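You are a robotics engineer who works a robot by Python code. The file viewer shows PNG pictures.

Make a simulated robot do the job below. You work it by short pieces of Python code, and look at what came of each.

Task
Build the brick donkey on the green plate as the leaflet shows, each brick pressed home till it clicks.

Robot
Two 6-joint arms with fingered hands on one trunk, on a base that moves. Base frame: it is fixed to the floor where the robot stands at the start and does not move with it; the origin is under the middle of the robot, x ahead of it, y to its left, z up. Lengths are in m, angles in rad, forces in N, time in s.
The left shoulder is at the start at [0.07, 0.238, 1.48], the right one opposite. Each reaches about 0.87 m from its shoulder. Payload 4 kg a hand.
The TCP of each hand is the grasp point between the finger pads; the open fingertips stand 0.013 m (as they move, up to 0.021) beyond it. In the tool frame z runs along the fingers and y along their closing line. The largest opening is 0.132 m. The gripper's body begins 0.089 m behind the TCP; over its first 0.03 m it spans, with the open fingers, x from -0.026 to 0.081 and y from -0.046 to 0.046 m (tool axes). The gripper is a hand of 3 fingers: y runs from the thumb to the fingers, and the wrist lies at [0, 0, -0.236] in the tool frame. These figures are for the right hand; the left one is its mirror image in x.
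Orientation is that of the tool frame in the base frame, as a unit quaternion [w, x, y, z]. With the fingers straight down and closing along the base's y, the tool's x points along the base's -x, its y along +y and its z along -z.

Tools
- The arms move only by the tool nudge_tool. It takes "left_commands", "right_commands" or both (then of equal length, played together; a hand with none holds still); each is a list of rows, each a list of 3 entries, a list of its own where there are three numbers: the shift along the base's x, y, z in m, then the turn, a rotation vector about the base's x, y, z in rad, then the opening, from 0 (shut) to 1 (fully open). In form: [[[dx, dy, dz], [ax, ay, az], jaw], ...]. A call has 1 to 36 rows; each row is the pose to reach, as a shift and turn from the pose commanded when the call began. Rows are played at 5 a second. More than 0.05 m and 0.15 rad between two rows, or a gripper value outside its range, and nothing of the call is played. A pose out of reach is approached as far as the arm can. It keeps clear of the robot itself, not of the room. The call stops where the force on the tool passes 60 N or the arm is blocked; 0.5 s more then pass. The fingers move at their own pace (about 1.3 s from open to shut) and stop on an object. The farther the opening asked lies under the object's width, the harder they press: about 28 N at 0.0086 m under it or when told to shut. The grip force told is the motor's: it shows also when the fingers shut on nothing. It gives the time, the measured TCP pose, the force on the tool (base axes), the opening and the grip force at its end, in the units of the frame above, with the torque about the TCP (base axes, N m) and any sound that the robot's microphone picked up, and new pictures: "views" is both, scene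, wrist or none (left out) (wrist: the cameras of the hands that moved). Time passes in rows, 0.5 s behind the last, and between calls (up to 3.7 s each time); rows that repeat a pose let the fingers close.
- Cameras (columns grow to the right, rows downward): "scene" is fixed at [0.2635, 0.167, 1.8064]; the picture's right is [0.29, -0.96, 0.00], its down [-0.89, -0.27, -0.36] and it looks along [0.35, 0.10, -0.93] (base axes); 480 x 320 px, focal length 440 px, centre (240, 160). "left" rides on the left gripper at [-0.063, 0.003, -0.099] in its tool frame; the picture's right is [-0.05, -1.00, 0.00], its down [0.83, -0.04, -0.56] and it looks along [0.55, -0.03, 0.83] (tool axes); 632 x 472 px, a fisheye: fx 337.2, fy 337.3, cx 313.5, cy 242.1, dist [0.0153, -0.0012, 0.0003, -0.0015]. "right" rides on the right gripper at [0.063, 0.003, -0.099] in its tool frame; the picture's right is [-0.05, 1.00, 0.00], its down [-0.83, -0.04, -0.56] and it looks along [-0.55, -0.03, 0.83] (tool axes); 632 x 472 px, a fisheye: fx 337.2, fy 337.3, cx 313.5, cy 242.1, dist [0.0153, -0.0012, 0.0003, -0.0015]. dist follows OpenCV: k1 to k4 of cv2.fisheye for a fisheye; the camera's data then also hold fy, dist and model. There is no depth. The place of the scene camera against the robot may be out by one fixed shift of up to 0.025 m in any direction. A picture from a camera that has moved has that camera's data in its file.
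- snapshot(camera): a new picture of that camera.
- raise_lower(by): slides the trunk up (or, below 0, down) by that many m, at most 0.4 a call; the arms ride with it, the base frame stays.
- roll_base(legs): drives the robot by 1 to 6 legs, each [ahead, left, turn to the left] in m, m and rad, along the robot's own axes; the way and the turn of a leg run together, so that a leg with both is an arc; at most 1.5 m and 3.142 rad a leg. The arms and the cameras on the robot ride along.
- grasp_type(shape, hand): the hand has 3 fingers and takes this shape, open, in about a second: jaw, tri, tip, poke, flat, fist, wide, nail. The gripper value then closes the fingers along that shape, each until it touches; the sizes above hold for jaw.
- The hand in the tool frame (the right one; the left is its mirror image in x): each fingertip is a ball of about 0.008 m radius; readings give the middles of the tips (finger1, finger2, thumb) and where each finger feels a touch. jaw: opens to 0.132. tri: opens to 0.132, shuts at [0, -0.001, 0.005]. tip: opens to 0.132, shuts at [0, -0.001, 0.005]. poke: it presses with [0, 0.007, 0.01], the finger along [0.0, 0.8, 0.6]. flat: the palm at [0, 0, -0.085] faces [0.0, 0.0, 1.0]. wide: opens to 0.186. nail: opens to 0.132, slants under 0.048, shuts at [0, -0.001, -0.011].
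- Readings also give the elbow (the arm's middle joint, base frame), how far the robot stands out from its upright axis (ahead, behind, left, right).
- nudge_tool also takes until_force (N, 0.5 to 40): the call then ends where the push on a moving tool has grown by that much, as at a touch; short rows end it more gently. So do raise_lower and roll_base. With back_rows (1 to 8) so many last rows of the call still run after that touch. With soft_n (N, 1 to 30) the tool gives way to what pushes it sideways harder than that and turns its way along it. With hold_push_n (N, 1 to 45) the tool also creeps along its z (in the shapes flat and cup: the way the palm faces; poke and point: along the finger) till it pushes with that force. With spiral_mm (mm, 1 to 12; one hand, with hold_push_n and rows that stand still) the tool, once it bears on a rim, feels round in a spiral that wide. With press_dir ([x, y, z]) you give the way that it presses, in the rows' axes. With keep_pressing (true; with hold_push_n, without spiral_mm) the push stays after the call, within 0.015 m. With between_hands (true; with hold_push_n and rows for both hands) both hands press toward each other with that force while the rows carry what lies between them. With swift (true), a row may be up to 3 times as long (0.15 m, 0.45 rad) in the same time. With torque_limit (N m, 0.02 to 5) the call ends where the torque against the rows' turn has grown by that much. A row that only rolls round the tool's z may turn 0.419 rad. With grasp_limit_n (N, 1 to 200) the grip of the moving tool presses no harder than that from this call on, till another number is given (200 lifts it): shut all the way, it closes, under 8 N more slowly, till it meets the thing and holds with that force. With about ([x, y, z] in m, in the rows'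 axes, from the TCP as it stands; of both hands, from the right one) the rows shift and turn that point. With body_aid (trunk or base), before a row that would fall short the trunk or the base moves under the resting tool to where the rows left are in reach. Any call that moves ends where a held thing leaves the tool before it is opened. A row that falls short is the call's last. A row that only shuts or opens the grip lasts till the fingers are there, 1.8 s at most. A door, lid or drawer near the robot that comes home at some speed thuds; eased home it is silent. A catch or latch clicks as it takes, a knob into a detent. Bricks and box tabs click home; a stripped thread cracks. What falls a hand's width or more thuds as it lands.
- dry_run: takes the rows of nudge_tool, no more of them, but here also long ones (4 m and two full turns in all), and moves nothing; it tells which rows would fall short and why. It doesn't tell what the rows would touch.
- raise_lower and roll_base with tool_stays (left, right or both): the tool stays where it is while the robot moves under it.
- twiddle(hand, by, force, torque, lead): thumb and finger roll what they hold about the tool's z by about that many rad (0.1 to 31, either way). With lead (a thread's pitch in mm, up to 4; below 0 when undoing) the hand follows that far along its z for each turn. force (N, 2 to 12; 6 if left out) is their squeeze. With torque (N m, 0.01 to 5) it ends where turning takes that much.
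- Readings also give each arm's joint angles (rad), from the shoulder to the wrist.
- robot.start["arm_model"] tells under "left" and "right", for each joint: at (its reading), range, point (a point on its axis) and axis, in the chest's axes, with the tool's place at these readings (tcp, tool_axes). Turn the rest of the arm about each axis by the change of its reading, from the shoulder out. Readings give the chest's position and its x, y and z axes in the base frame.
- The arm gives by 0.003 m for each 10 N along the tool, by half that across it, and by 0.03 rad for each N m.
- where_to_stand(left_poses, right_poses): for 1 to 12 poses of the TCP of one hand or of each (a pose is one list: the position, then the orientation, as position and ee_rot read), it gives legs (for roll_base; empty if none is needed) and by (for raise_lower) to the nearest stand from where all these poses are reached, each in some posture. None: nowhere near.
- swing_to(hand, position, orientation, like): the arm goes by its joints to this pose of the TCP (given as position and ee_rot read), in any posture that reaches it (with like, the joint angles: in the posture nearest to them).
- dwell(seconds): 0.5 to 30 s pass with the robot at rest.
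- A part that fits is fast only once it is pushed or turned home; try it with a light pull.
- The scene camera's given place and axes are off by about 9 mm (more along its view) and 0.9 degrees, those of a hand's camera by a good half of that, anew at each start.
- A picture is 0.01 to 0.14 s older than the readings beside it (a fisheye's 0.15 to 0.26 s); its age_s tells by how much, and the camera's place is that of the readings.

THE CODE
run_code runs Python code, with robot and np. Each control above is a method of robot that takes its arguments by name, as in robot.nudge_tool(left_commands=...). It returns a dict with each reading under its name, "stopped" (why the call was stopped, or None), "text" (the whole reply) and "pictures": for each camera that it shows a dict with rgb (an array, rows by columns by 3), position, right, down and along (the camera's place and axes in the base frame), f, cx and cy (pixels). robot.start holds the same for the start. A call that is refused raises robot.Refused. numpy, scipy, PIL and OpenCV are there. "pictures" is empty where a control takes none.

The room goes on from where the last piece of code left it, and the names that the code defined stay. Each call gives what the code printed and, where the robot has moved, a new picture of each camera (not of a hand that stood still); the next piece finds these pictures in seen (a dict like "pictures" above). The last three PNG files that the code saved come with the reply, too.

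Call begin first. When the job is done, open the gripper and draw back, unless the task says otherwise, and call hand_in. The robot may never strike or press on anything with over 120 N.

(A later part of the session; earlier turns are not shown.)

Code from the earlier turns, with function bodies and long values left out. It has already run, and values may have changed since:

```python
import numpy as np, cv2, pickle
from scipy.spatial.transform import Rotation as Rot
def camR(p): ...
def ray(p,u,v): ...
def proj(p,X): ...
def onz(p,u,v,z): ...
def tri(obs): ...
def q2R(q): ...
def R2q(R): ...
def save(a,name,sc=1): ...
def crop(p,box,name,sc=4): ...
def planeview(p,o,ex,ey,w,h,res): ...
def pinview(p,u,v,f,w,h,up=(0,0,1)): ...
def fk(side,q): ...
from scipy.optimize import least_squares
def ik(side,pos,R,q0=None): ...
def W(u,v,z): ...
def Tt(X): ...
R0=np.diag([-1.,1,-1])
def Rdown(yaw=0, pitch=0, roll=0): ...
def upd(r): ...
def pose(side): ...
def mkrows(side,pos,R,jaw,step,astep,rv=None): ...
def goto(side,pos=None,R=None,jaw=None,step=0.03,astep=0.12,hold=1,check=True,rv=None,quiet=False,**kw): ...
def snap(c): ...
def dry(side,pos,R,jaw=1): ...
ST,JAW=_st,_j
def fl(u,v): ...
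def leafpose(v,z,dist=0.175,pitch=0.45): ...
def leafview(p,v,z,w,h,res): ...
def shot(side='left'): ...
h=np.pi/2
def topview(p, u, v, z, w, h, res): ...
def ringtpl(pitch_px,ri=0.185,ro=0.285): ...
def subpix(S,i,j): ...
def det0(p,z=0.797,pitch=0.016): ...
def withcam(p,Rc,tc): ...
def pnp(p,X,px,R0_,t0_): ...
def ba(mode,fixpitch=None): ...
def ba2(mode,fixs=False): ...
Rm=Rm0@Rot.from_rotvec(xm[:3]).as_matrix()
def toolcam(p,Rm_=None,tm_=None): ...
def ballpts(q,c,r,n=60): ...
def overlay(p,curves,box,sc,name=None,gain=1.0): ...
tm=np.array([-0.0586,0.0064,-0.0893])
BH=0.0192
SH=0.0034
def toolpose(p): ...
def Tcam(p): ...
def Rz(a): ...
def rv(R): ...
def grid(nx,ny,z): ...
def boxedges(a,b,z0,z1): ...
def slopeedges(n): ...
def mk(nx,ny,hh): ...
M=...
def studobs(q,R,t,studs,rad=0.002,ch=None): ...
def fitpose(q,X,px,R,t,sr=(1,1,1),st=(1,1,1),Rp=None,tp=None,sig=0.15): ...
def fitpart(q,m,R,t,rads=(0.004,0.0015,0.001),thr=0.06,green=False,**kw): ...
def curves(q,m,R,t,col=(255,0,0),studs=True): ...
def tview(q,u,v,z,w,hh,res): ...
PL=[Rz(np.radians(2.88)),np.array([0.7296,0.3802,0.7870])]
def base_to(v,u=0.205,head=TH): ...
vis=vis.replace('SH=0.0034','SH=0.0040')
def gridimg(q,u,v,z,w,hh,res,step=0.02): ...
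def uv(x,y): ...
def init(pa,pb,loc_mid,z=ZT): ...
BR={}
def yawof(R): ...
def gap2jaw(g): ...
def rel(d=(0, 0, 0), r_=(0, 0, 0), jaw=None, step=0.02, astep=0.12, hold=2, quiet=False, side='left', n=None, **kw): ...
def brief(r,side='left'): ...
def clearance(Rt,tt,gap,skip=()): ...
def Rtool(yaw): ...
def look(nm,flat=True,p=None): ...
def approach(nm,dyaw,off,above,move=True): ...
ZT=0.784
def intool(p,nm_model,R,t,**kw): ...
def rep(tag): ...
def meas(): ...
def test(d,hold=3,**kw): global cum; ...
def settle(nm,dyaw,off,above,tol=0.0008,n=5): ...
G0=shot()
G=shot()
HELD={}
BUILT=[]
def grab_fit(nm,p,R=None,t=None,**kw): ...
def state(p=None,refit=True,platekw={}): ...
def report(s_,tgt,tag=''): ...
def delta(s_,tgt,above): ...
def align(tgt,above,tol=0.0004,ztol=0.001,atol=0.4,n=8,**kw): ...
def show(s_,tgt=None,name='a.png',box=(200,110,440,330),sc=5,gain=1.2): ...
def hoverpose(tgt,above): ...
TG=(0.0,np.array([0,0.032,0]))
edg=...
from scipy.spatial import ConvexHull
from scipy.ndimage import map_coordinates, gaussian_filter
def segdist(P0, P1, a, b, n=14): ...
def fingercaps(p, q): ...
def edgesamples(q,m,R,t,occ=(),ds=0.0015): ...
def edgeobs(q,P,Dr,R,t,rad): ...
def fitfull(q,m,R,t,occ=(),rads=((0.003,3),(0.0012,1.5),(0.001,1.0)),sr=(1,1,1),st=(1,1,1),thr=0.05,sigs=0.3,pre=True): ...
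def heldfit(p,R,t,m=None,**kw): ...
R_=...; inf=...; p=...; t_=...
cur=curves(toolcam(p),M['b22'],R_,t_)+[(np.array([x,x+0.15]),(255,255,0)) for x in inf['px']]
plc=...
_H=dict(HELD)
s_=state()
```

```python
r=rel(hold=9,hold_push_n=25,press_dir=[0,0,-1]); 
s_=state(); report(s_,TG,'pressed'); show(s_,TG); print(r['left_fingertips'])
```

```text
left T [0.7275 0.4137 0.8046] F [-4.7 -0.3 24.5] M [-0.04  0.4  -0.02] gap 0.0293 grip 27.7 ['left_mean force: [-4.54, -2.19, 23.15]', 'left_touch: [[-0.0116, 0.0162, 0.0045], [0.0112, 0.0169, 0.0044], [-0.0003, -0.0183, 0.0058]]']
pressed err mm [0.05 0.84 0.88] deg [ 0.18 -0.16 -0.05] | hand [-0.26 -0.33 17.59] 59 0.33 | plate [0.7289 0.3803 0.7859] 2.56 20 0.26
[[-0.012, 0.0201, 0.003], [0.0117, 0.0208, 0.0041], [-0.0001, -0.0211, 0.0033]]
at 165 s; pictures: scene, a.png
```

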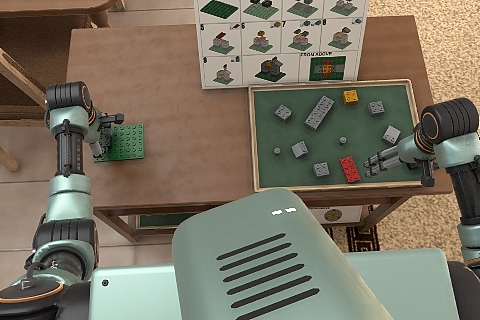

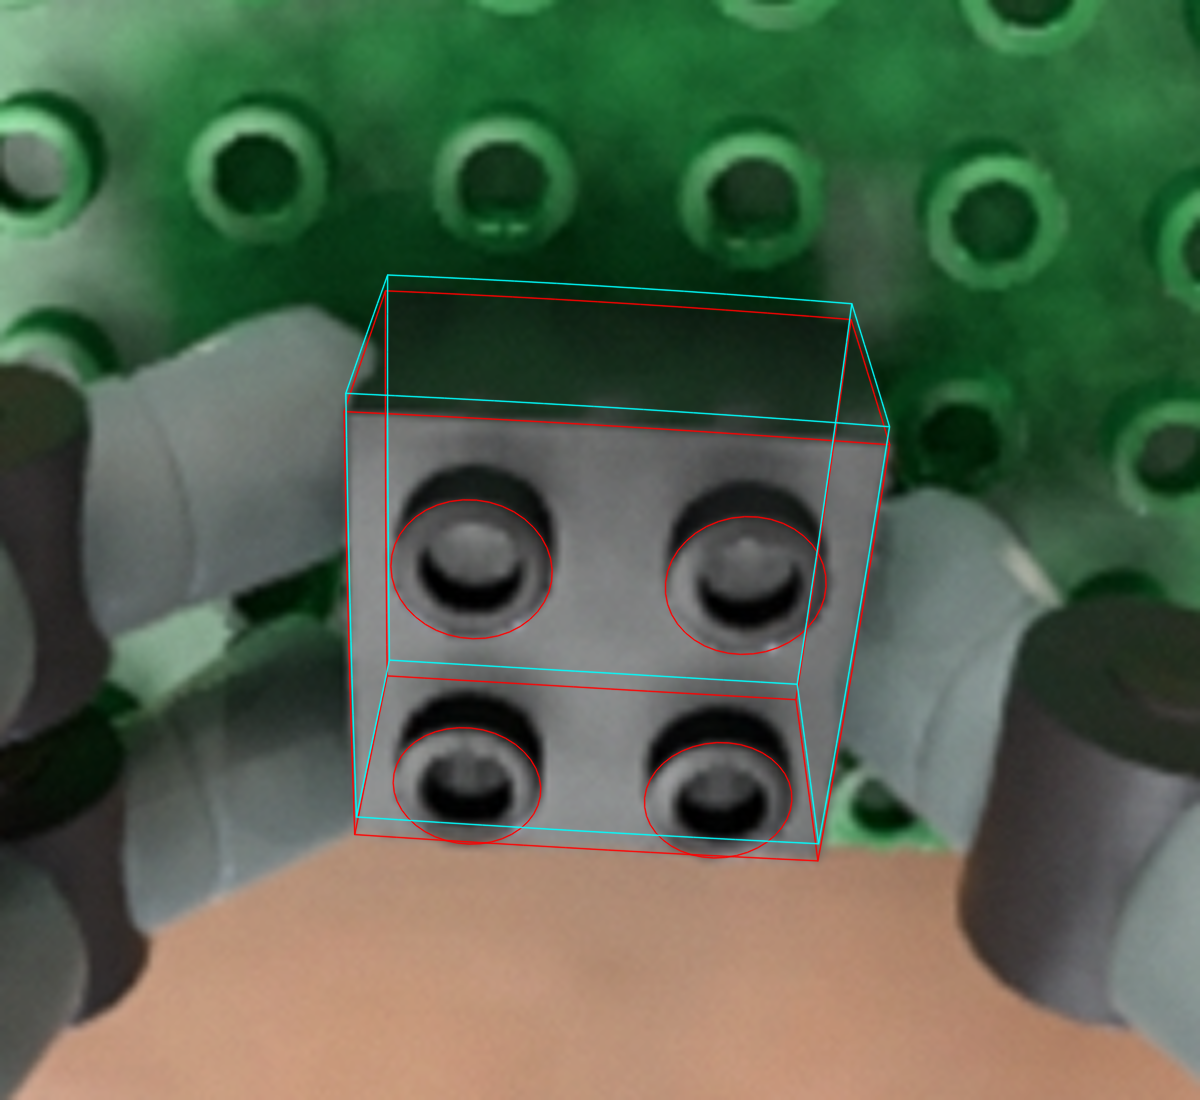

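```python
r=rel(hold=7,hold_push_n=35,press_dir=[0,0,-1]); print(r['text'])
s_=state(); report(s_,TG,'pressed'); show(s_,TG)
```

```text
left T [0.7285 0.4127 0.8034] F [-7.2 -0.4 33.8] M [-0.07  0.61  0.04] gap 0.0305 grip 28.5 ['left_mean force: [-6.19, -3.05, 33.41]', 'left_touch: [[-0.0118, 0.0161, 0.0039], [0.0121, 0.0161, 0.0043], [0.0003, -0.0192, 0.0068]]']
t: 166.9
left_position: [0.5523, 0.6293, 0.8034]
left_ee_rot: [0.009, 0.561, 0.828, 0.016]
left_wrist_force: [-6.7, -2.8, 33.8]
left_mean force: [-6.19, -3.05, 33.41]
left_ft_torque: [-0.27, 0.55, 0.04]
left_finger_gap: 0.0305
left_grip_force: 28.5
left_shape: jaw
left_fingertips: [[-0.012, 0.0201, 0.003], [0.0117, 0.0208, 0.0041], [0.0003, -0.0209, 0.0012]]
left_touch: [[-0.0118, 0.0161, 0.0039], [0.0121, 0.0161, 0.0043], [0.0003, -0.0192, 0.0068]]
left_joint angles: [0.382, 0.258, 0.0, 1.129, 0.229, -1.491, -0.08]
left_elbow: [0.2742, 0.4707, 1.0828]
right_position: [0.6514, -0.0822, 0.9134]
right_ee_rot: [-0.001, -0.169, 0.986, 0.001]
right_wrist_force: [-0.3, 0.0, -0.5]
right_mean force: [0.13, 0.12, -0.1]
right_ft_torque: [-0.01, -0.01, -0.02]
right_finger_gap: 0.1318
right_grip_force: 0.1
right_shape: jaw
right_fingertips: [[0.0119, 0.0742, 0.0046], [-0.0115, 0.0738, 0.0051], [0.0003, -0.0746, 0.0043]]
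right_joint angles: [-0.086, 0.503, 0.0, 1.997, 0.541, -1.859, -1.344]
right_elbow: [0.3863, -0.2466, 1.0793]
left joints allow a turn about the tool's z of: [2.793, -2.967]
trunk travel left (down, up): [-0.806, 0.134]
robot x, y, heading: [0.1837, 0.0935, 0.35]
stands out: [0.591, 0.268, 0.414, 0.45]
chest position: [0.1724, 0.1105, 1.3621]
chest axes: [[0.9389, 0.3441, 0.003], [-0.3441, 0.9389, -0.0113], [-0.0067, 0.0096, 0.9999]]
pressed err mm [0.13 0.65 0.66] deg [-0.15  0.79 -0.09] | hand [-0.47 -0.2  17.07] 53 0.33 | plate [0.7295 0.3792 0.7853] 2.56 19 0.25
at 167 s; pictures: scene, a.png
```

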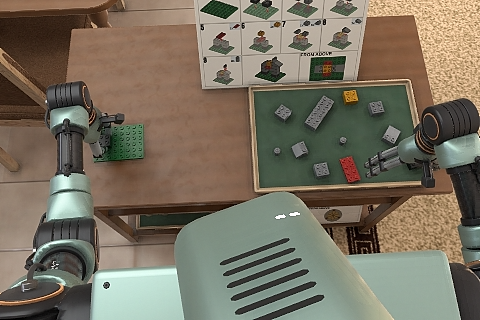

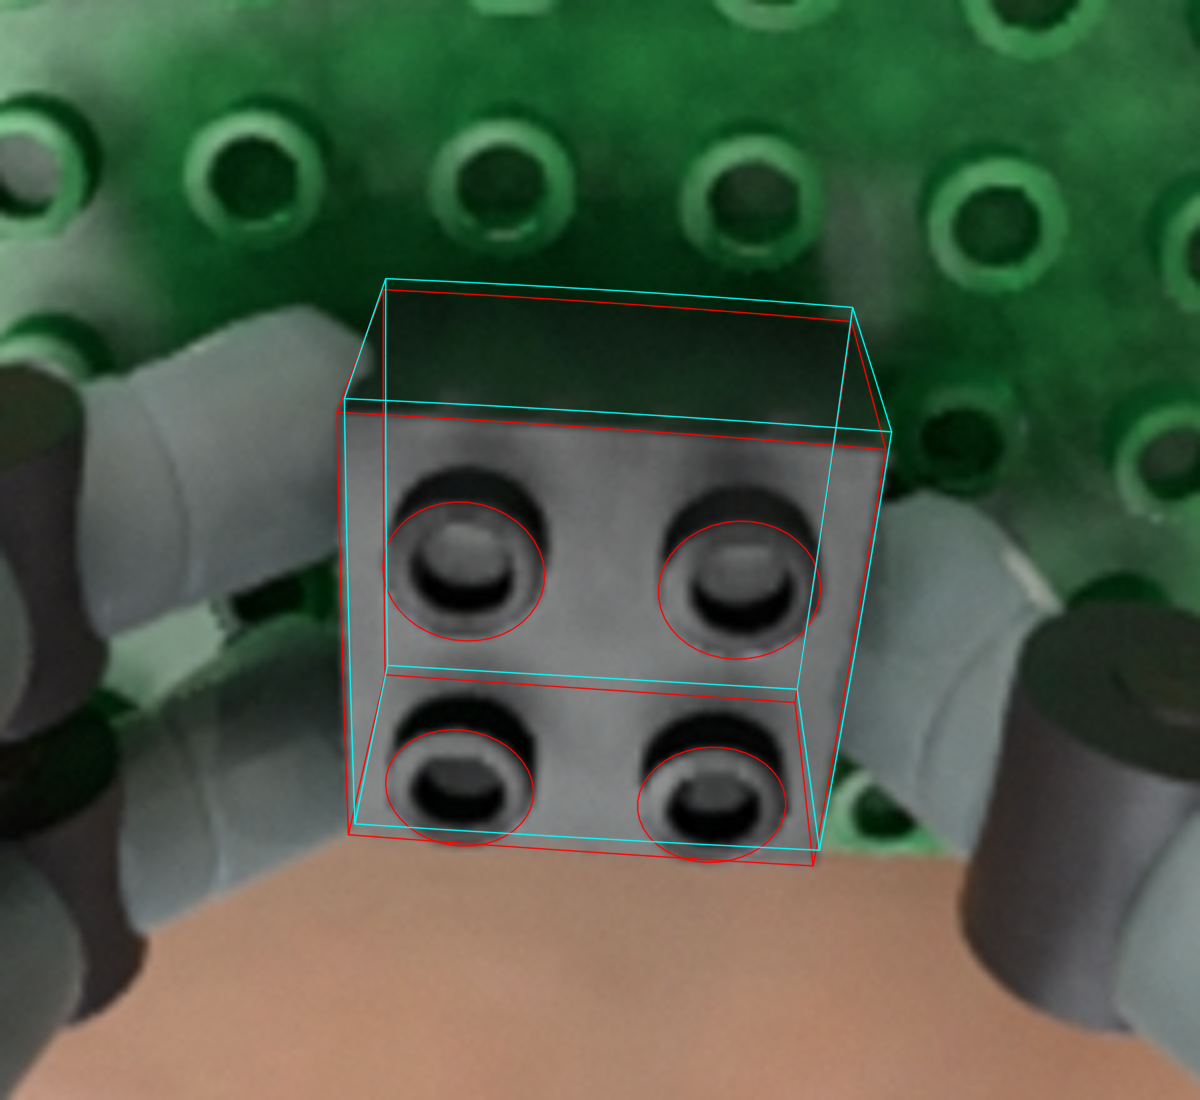

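```python
r=upd(robot.dwell(seconds=0.6)); brief(r)
s_=state(); report(s_,TG,'rest')
```

```text
left T [0.7285 0.4127 0.8034] F [-7.1 -1.3 34.6] M [-0.06  0.65 -0.01] gap 0.0305 grip 28.2 ['left_mean force: [-6.53, -3.52, 34.83]', 'left_touch: [[-0.0124, 0.0159, 0.004], [0.012, 0.0162, 0.0034], [0.0, -0.0188, 0.0072]]']
rest err mm [0.14 0.65 0.66] deg [-0.11  0.73 -0.15] | hand [-0.48 -0.19 17.09] 55 0.29 | plate [0.7295 0.3791 0.7853] 2.56 19 0.26
at 168 s; pictures: scene
```

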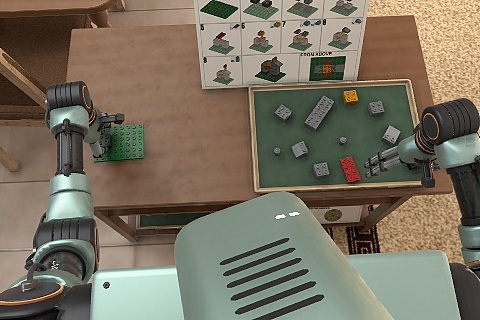

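```python
r=rel(hold=9,hold_push_n=2,press_dir=[0,0,-1])
s_=state(); report(s_,TG,'eased')
r=rel(jaw=gap2jaw(0.046),hold=3)
s_=state(); report(s_,TG,'open')
r=rel((0,0,0.03),step=0.006,hold=3)
def inspect(m,tgt,p=None,name=None,sc=7,half=70,gain=1.4,**kw):
    p=p or shot(); q=Tcam(p)
    Rp,tp,ip=fitpart(q,M['plate'],*PL,green=True,rads=(0.005,0.0015,0.001))
    R0_,t0_=Rp@Rz(tgt[0]),Rp@tgt[1]+tp
    R1,t1,ib=fitfull(q,M[m],R0_,t0_,occ=fingercaps(p,q),**kw)
    print('inspect err mm',np.round((Rp.T@(t1-tp)-tgt[1])*1000,2),'deg',np.round(rv(Rp.T@R1@Rz(tgt[0]).T),2),ib['n'],ib['rms'],'plate',np.round(tp,4),np.round(rv(Rp),2),ip['n'],ip['rms'])
    c=np.round(proj(q,t0_+[0,0,0.01])).astype(int); box=(max(c[0]-half,0),max(c[1]-half,0),c[0]+half,c[1]+half)
    if name: save(np.hstack([overlay(q,[],box,sc,None,gain),overlay(q,curves(q,M[m],R0_,t0_,(0,255,255)),box,sc,None,gain)]),name)
    return p,Rp,tp
inspect('b22',TG,name='a.png',sc=5);
goto('left',W(0.73,0.375,0.83),Rdown(-h,0,0.6),jaw=0.8,hold=3)
inspect('b22',TG,name='b.png',sc=5);
```

```text
left T [0.7267 0.4128 0.8042] F [-0.5  1.1  2.4] M [ 0.01  0.05 -0.01] gap 0.0291 grip 28.0 ['left_mean force: [-1.09, -0.12, 5.83]', 'left_touch: [[-0.0122, 0.0171, 0.0037], [0.0119, 0.0167, 0.0039], [0.0, -0.0152, 0.0029]]']
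eased err mm [0.16 0.62 0.61] deg [-0.22  0.66 -0.26] | hand [-0.37 -0.   17.89] 65 0.29 | plate [0.729  0.3796 0.786 ] 2.5 20 0.28
left T [0.7286 0.4121 0.804 ] F [ 0.6  0.5 -0.4] M [-0.03 -0.01  0.  ] gap 0.0466 grip 0.0 ['left_mean force: [0.2, 0.45, 1.55]']
open err mm [0.11 0.87 0.27] deg [-0.2   0.73 -0.56] | hand [ 1.3  -3.3  16.94] 81 0.29 | plate [0.7273 0.3804 0.7875] 3.8 20 0.21
left T [0.7272 0.412  0.8341] F [0.5 0.2 0.1] M [ 0.    0.03 -0.01] gap 0.0466 grip 0.0 ['left_mean force: [-0.09, 0.14, 0.03]']
inspect err mm [-0.19  1.   -0.56] deg [-0.03  1.59  0.12] 90 0.3 plate [0.7271 0.3801 0.7874] [-0.23 -0.1   3.78] 28 0.21
left T [0.7309 0.3756 0.8306] F [-0.   0.5 -0.3] M [-0.   -0.01  0.04] gap 0.1051 grip 0.0 ['left_mean force: [-0.52, 0.28, 0.37]']
inspect err mm [-0.08  2.54 -0.02] deg [ 1.7   1.31 -0.14] 74 0.35 plate [0.7276 0.3806 0.7868] [0.32 0.11 3.68] 40 0.14
at 175 s; pictures: scene, left, a.png, b.png
```

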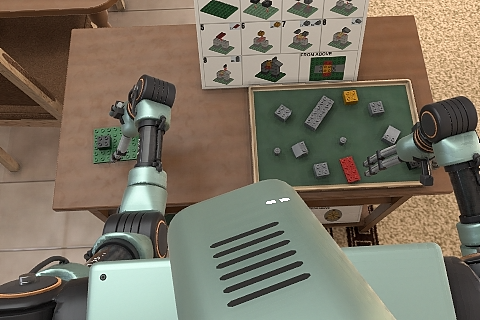

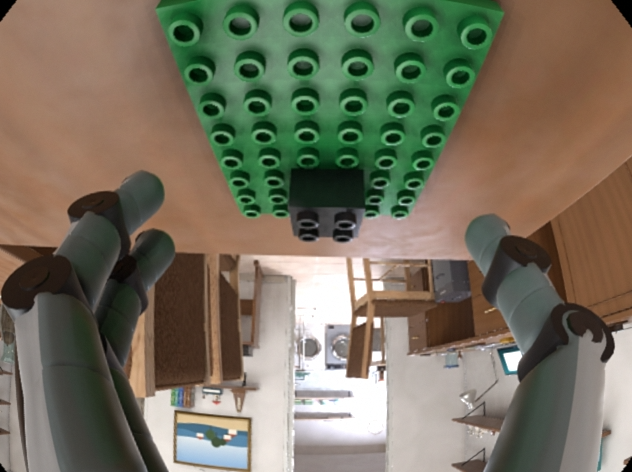

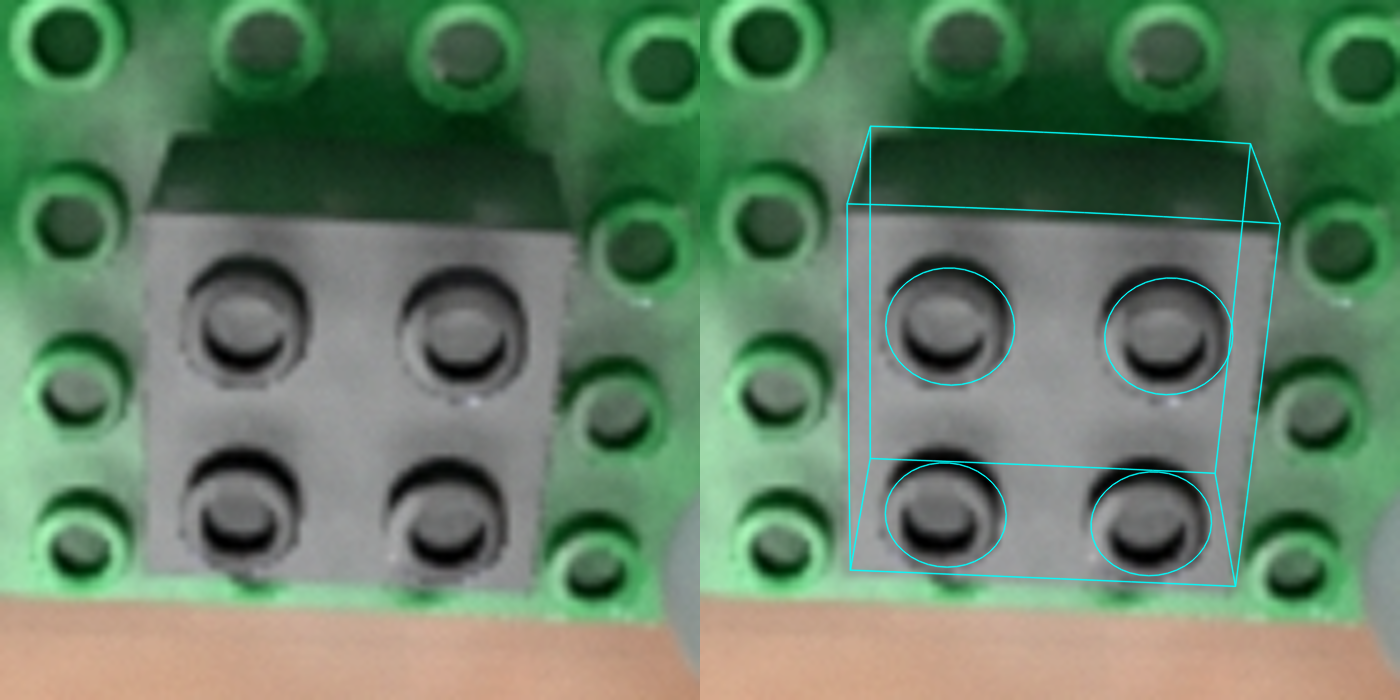

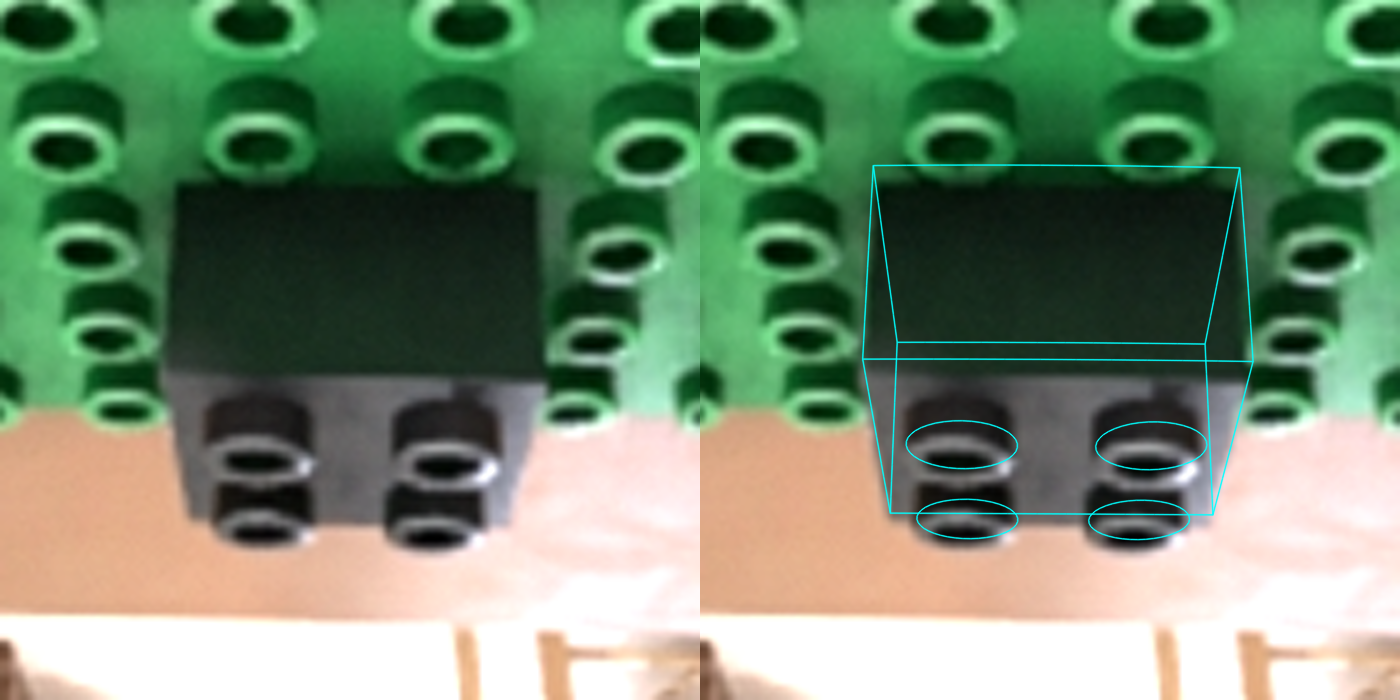

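```python
PL[0]=Rz(np.radians(3.75)); PL[1][:2]=[0.7274,0.3804]
goto('left',W(0.7255,0.412,0.85),Rdown(-h+0.065),jaw=0.5,hold=1)
r=upd(robot.grasp_type(shape='poke',hand='left')); print(r['left_fingertips'],r['left_finger_gap']); JAW['left']=1.0
r=rel(hold=3); print(r['left_fingertips'])
pA=shot()
r=rel(jaw=0,hold=3); print(r['left_fingertips'])
pB=shot()
save(np.hstack([pA['rgb'],pB['rgb']]),'a.png')
```

```text
left T [0.7265 0.4133 0.8493] F [-0.2 -0.  -0.2] M [-0.01  0.   -0.01] gap 0.0657 grip 0.1 []
[[-0.0124, 0.0125, -0.0193], [0.0121, 0.0127, -0.019], [0.0003, 0.0262, -0.0131]] 0.0
left T [0.7266 0.4122 0.8503] F [-0.3  0.1 -0.1] M [0.02 0.02 0.02] gap 0.0 grip 0.0 ['left_mean force: [0.01, -0.21, 0.11]']
[[-0.0127, 0.0145, -0.0202], [0.0123, 0.0149, -0.019], [-0.0003, 0.0284, -0.0155]]
left T [0.7266 0.4122 0.8503] F [-0.1  0.7  0.5] M [0.01 0.03 0.  ] gap 0.0 grip 0.1 ['left_mean force: [-0.21, 0.0, -0.25]']
[[-0.0127, 0.0145, -0.0202], [0.0123, 0.0149, -0.019], [-0.0003, 0.0284, -0.0155]]
at 180 s; pictures: scene, left, a.png
```

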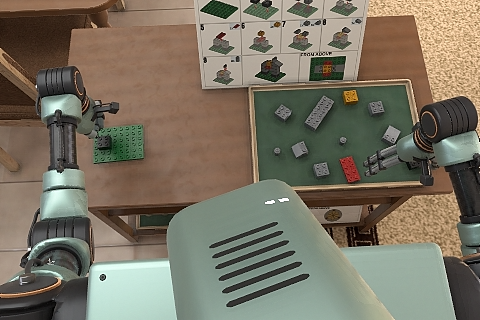

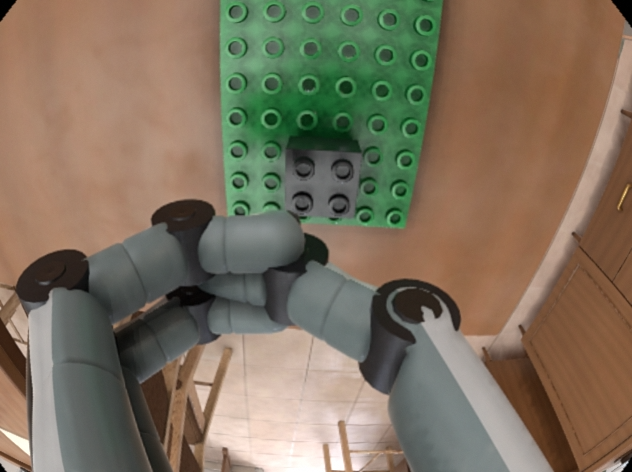

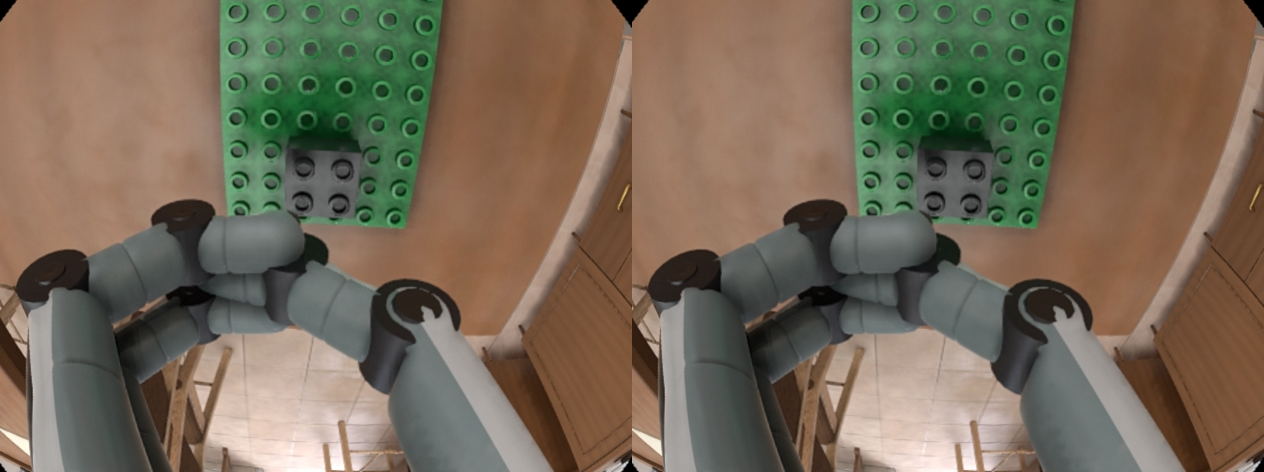

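```python
r=upd(robot.grasp_type(shape='jaw',hand='left')); JAW['left']=1.0
r=rel(jaw=0,hold=3); print(r['left_fingertips'])
def platestate(p=None):
    p=p or shot(); q=Tcam(p); Rt,tt=toolpose(p)
    Rp,tp,ip=fitpart(q,M['plate'],*PL,green=True,rads=(0.005,0.0015,0.001))
    assert ip['n']>=8 and ip['rms']<0.35,(ip['n'],ip['rms'])
    return p,q,Rp,tp,Rp.T@Rt,Rp.T@(tt-tp),ip
def toolto(pos,yaw=-h,tol=0.0007,n=5,Rg=None):
    # bring the TCP to pos in the plate's frame
    for i in range(n):
        p,q,Rp,tp,Rl,tl,ip=platestate(); d=np.array(pos)-tl; r_=Rot.from_matrix((Rtool(yaw) if Rg is None else Rg)@Rl.T).as_rotvec()
        print('toolto',np.round(d*1000,1),np.round(np.degrees(r_),1),ip['n'],ip['rms'])
        if (np.abs(d).max()<tol and np.abs(r_).max()<0.015) or i==n-1: return p
        rel(Rp@d,Rp@r_ if np.abs(r_).max()>0.006 else (0,0,0),step=0.008,hold=3,quiet=True)
toolto([0.002,0.032,BH+SH+0.014+0.006])
r=rel((0,0,-0.012),step=0.0008,until_force=3,hold=0)
p,q,Rp,tp,Rl,tl,ip=platestate(); print(np.round(tl*1000,1))
```

```text
left T [0.7266 0.4122 0.8503] F [ 0.6  0.4 -0.5] M [0.   0.   0.02] gap 0.0 grip 28.4 ['left_mean force: [-0.09, 0.05, -0.06]']
[[-0.0117, -0.0001, 0.0036], [0.0122, 0.0005, 0.0029], [0.0, -0.0005, 0.0009]]
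toolto [  0.3   0.9 -20.2] [-0.2  0.2 -0.2] 31 0.18
toolto [2.1 0.1 1.8] [-0.1  0.1 -0.1] 26 0.2
toolto [ 0.3 -0.6  0.1] [-0.1  0.2 -0.1] 25 0.18
left T [0.7265 0.4129 0.8216] F [ 0.1  0.4 -0.7] M [-0.02 -0.02 -0.03] gap 0.0 grip 27.9 ["stopped in row 15 (left hand): the force on the tool changed by as much as was asked; the commanded pose now lies on the row's line, as far along as the tool got"]
[ 2.  32.5 35. ]
at 193 s; pictures: scene, left
```

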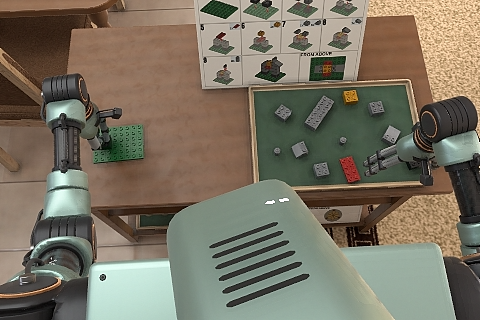

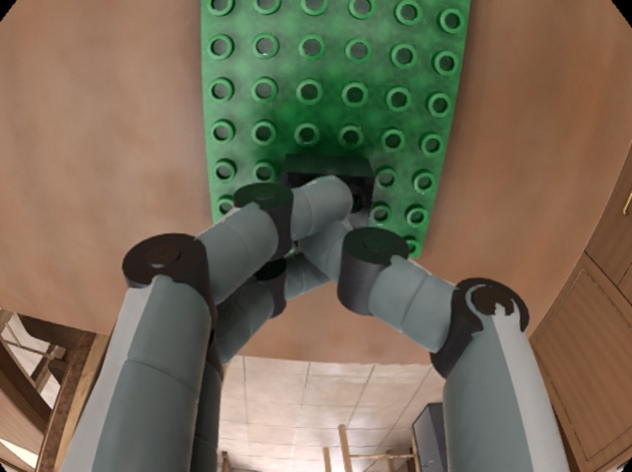

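```python
rel((0,0,0.003),hold=1,quiet=True)
toolto([0.0,0.032,0.038])
r=rel((0,0,-0.008),step=0.0008,until_force=3,hold=0,quiet=True)
r=rel(hold=9,hold_push_n=20,press_dir=[0,0,-1]); print(r['left_fingertips'])
p,q,Rp,tp,Rl,tl,ip=platestate(); print(np.round(tl*1000,1))
```

```text
toolto [-1.8 -0.4  2.4] [-0.1  0.2 -0.2] 23 0.23
toolto [ 0.6  0.5 -2.1] [-0.1  0.3 -0.2] 26 0.2
toolto [-0.2 -0.3 -0.3] [-0.1  0.3 -0.2] 23 0.19
left T [0.7282 0.4132 0.8176] F [-1.5 -1.7 18.1] M [0.   0.01 0.  ] gap 0.0 grip 26.2 ['left_mean force: [-0.22, -0.84, 16.57]', 'heard: click']
[[-0.0117, -0.0018, 0.0017], [0.0119, -0.0018, 0.0021], [-0.0006, -0.002, 0.0009]]
[ 3.2 32.2 32.3]
at 200 s; pictures: scene, left
```

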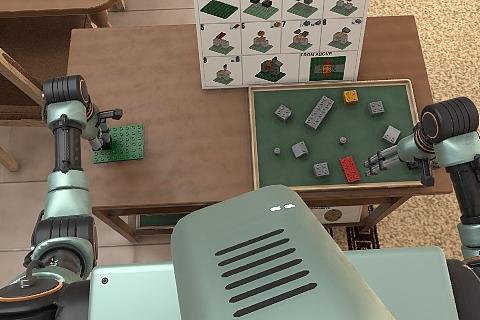

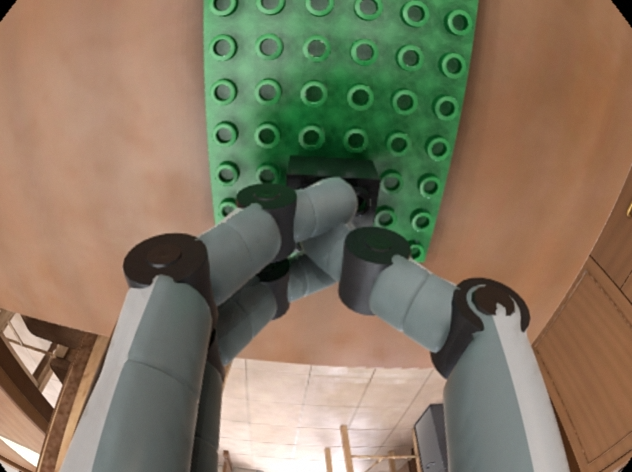

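```python
def ease(f=1.5,hold=7): return rel(hold=hold,hold_push_n=f,press_dir=[0,0,-1],quiet=True)
r=ease(); brief(r)
rel((0,0,0.03),step=0.006,hold=1,quiet=True)
V=[]
goto('left',W(0.7255,0.412,0.83),Rdown(-h+0.065),jaw=0.7,hold=3,quiet=True); V.append(inspect('b22',TG,name='a.png',sc=5))
goto('left',W(0.73,0.385,0.83),Rdown(-h,0,0.6),hold=3,quiet=True); V.append(inspect('b22',TG,name='b.png',sc=5))
goto('left',W(0.72,0.41,0.83),Rdown(-np.pi,0.4,0),hold=3,quiet=True); V.append(inspect('b22',TG,name='c.png',sc=5))
```

```text
left T [0.7262 0.413  0.8203] F [-0.1 -0.5  1.4] M [-0.04 -0.03  0.01] gap 0.0 grip 12.2 ['left_mean force: [0.13, -0.41, 4.71]']
inspect err mm [-0.15  0.81 -1.57] deg [ 0.19  0.42 -0.05] 90 0.34 plate [0.7265 0.3807 0.7867] [-0.19 -0.14  3.75] 30 0.19
inspect err mm [ 0.04  1.94 -1.28] deg [ 0.08 -0.19 -0.18] 98 0.3 plate [0.7271 0.3807 0.7863] [0.09 0.05 3.78] 36 0.13
inspect err mm [ 1.23 -0.09 -0.97] deg [-0.16 -0.07  0.15] 94 0.28 plate [0.7275 0.3802 0.7862] [-0.01 -0.07  3.78] 37 0.14
at 211 s; pictures: scene, left, a.png, b.png, c.png
```

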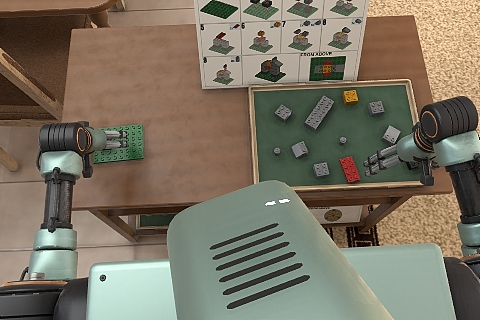

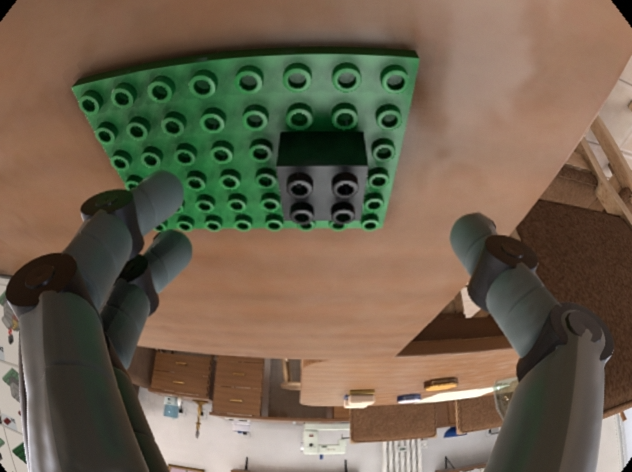

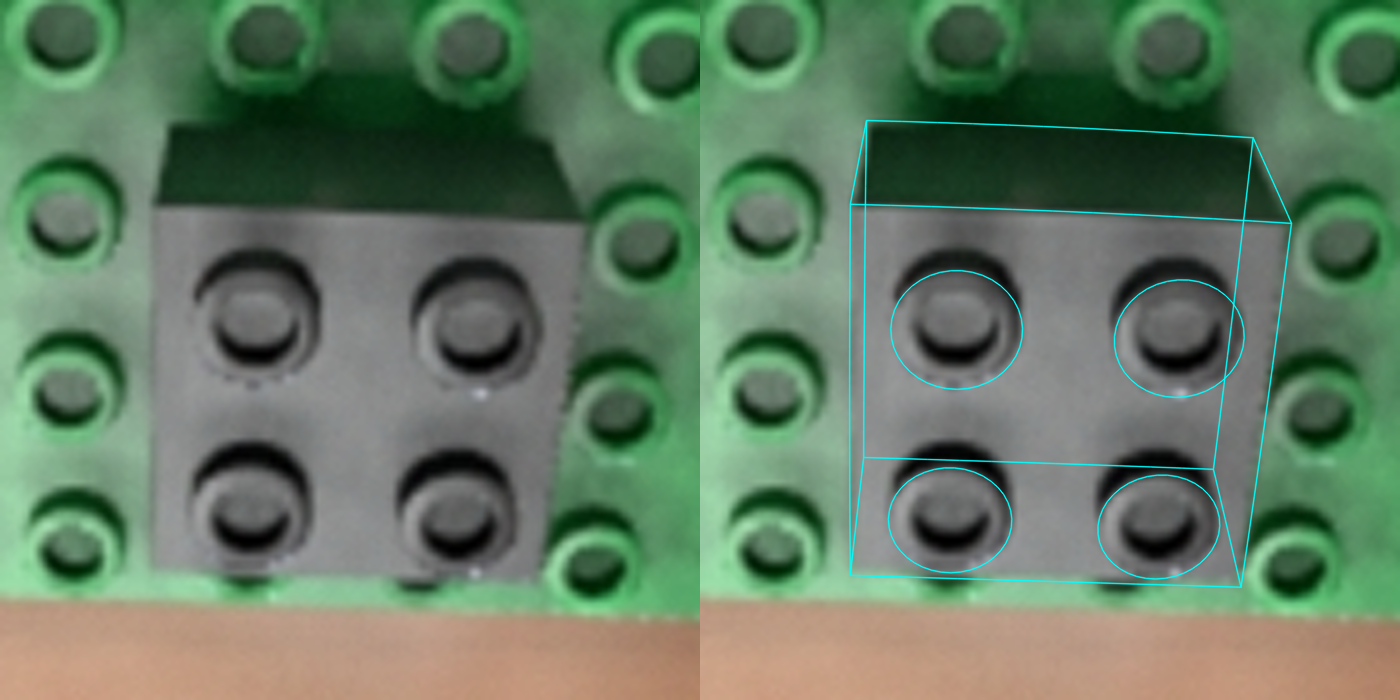

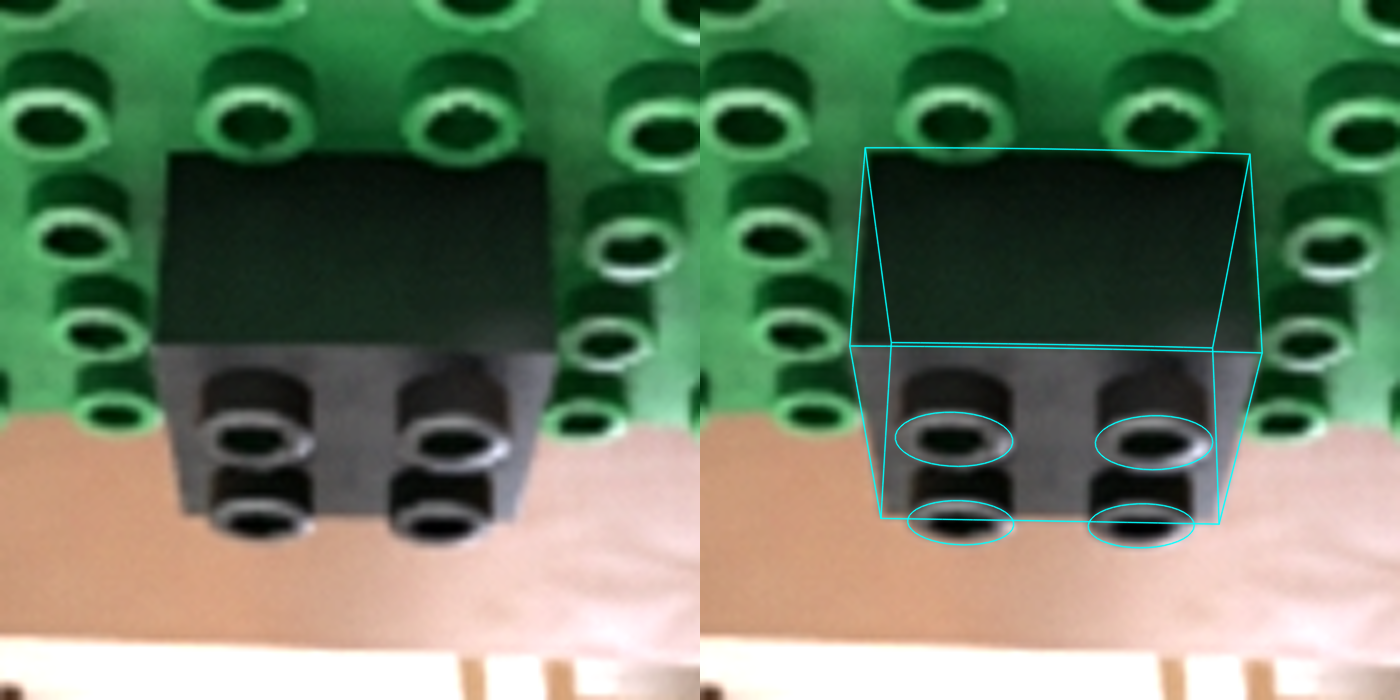

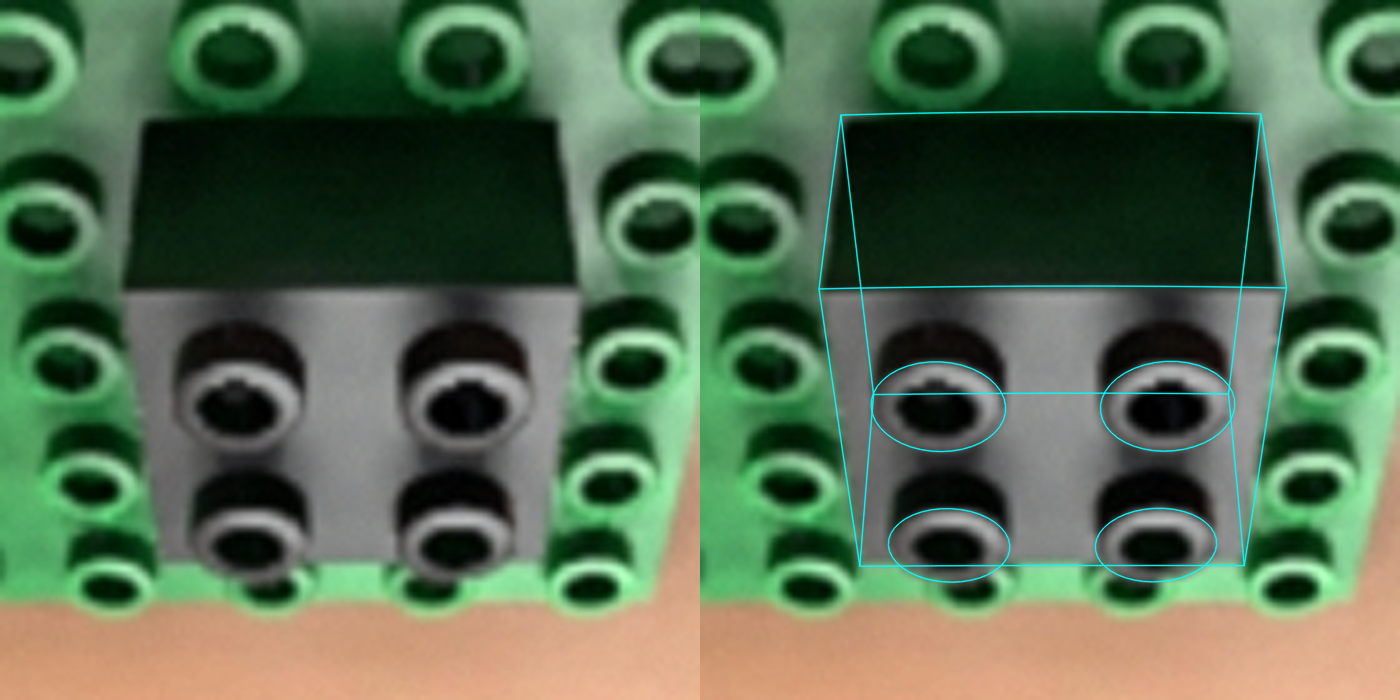

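```python
data=[]
for p,Rp,tp in V:
    q=Tcam(p); t0=Rp@TG[1]+tp
    P_,Dr=edgesamples(q,M['b22'],Rp,t0,fingercaps(p,q)); px,nr,ok,g=edgeobs(q,P_,Dr,Rp,t0,2.0)
    o=studobs(q,Rp,t0,M['b22']['studs'],0.001)
    X=np.array([(onz(withcam(q,Rp.T@camR(q),Rp.T@(q['position']-t0)),a,b,BH+SH)) for a,b in o[:,:2]])
    print(np.round(X[:,:2]*1000,2).tolist())
    data.append((q,Rp,t0,P_[ok],px[ok],nr[ok]))
def f(x):
    out=[]
    for q,Rp,t0,P_,px,nr in data:
        Q=P_.copy(); Q[:,:2]*=x[0]/0.0159; Q[:,2]=x[1]+Q[:,2]/BH*(x[2]-x[1]); Q[:,:2]+=x[3:5]
        out.append(((proj(q,Q@Rp.T+t0)-px)*nr).sum(1))
    return np.concatenate(out)
r_=least_squares(f,[0.0159,0,BH,0,0],loss='cauchy',f_scale=0.3,x_scale=0.001); print(np.round(r_.x*1000,2),np.median(np.abs(r_.fun)))
```

```text
[[-7.85, -7.9], [-7.84, 7.92], [8.28, -7.87], [8.15, 7.9]]
[[-7.92, -7.65], [-8.0, 8.43], [7.99, -7.84], [7.85, 7.94]]
[[-7.94, -8.0], [-7.92, 8.05], [8.22, -7.93], [8.19, 8.09]]
[15.66  0.16 19.15  0.05 -0.11] 0.27349369719935945
at 211 s; pictures: none, as the robot has not moved
```

```python
vis=vis.replace('nx*PIT/2-.0001,ny*PIT/2-.0001,0,hh','nx*PIT/2-.00033,ny*PIT/2-.00033,0.0001,hh').replace('a=PIT-0.0001; b=n*PIT/2-0.0001','a=PIT-0.00033; b=n*PIT/2-0.00033'); exec(vis)
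for v_ in V: inspect('b22',TG,p=v_[0])
R_,t_,inf=heldfit(G,HELD['R'],HELD['t']); print('first grip was',np.round(t_*1000,2))
PL[0]=Rz(np.radians(3.77)); PL[1][:]=[0.7271,0.3805,0.7864]
BUILT.append(('b22',TG)); del BR['blackL']
def look(nm,flat=True,p=None):
    p=p or shot(); q=Tcam(p); m,R,t=BR[nm]
    t=np.r_[t[:2],ZT]; R=Rz(yawof(R))
    R1,t1,inf=fitpart(q,M[m],R,t,rads=(0.005,0.002),sr=(.003,.003,.2),st=(.01,.01,.0007))
    if M[m]['edges']: R1,t1,inf=fitfull(q,M[m],R1,t1,occ=fingercaps(p,q),pre=False,sr=(.004,.004,.2),st=(.01,.01,.002))
    print(nm,np.round(t1,4),np.round(rv(R1),1),inf['n'],inf['rms'])
    BR[nm][1:]=[R1,t1]
    return p,q,R1,t1
def travel(basev,jaw=None):
    c=Tt(pose('left')[0])
    if c[2]<0.905: rel((0,0,0.91-c[2]),step=0.015,hold=0,quiet=True)
    goto('left',W(0.69,c[1],0.915),Rdown(-h),jaw=jaw,quiet=True)
    return base_to(basev)
travel(-0.65,jaw=gap2jaw(0.042))
m,R,t=BR['blackR']
goto('left',W(t[0],t[1],0.85),Rdown(yawof(R)-h),hold=3)
OFF=[-0.0002,0,0.0205]
settle('blackR',-h,OFF,0.016,n=3)
p,q,R1,t1=look('blackR'); overlay(q,curves(q,M[m],R1,t1),(160,80,480,320),4,'a.png',1.3);
```

```text
inspect err mm [-0.12  0.01 -0.08] deg [0.23 0.73 0.16] 87 0.31 plate [0.7265 0.3807 0.7867] [-0.19 -0.14  3.75] 30 0.19
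inspect err mm [-0.01  0.26 -0.27] deg [ 0.26  0.09 -0.09] 94 0.35 plate [0.7271 0.3807 0.7863] [0.09 0.05 3.78] 36 0.13
inspect err mm [ 0.   -0.08  0.13] deg [-0.23 -0.16  0.18] 90 0.27 plate [0.7275 0.3802 0.7862] [-0.01 -0.07  3.78] 37 0.14
first grip was [-0.96  0.08 17.75]
base [ 0.203 -0.637] 0.344 None L [ 0.692 -0.265  0.914] gap 0.0433
left T [ 0.6415 -0.3652  0.8497] F [-0.3 -0.2 -0.5] M [0.02 0.05 0.  ] gap 0.0433 grip 0.1 ['left_mean force: [0.25, -0.1, -0.09]']
blackR [ 0.642  -0.3692  0.7857] [-0.1  0.1 14.2] 88 0.22
  delta mm [  0.5  -4.  -27.6] deg [ 0.1 -0.3  0. ]
blackR [ 0.6427 -0.3702  0.7846] [-0.3 -0.  14. ] 82 0.24
  delta mm [-0.7 -1.4 -1.3] deg [ 0.1 -0.3 -0.1]
blackR [ 0.6424 -0.3702  0.7856] [-0.1  0.  14.4] 88 0.26
  delta mm [ 0.7 -0.2  1.2] deg [ 0.1 -0.3  0.2]
blackR [ 0.6417 -0.3697  0.7862] [-0.1 -0.1 14. ] 84 0.22
at 227 s; pictures: scene, right, left, a.png
```

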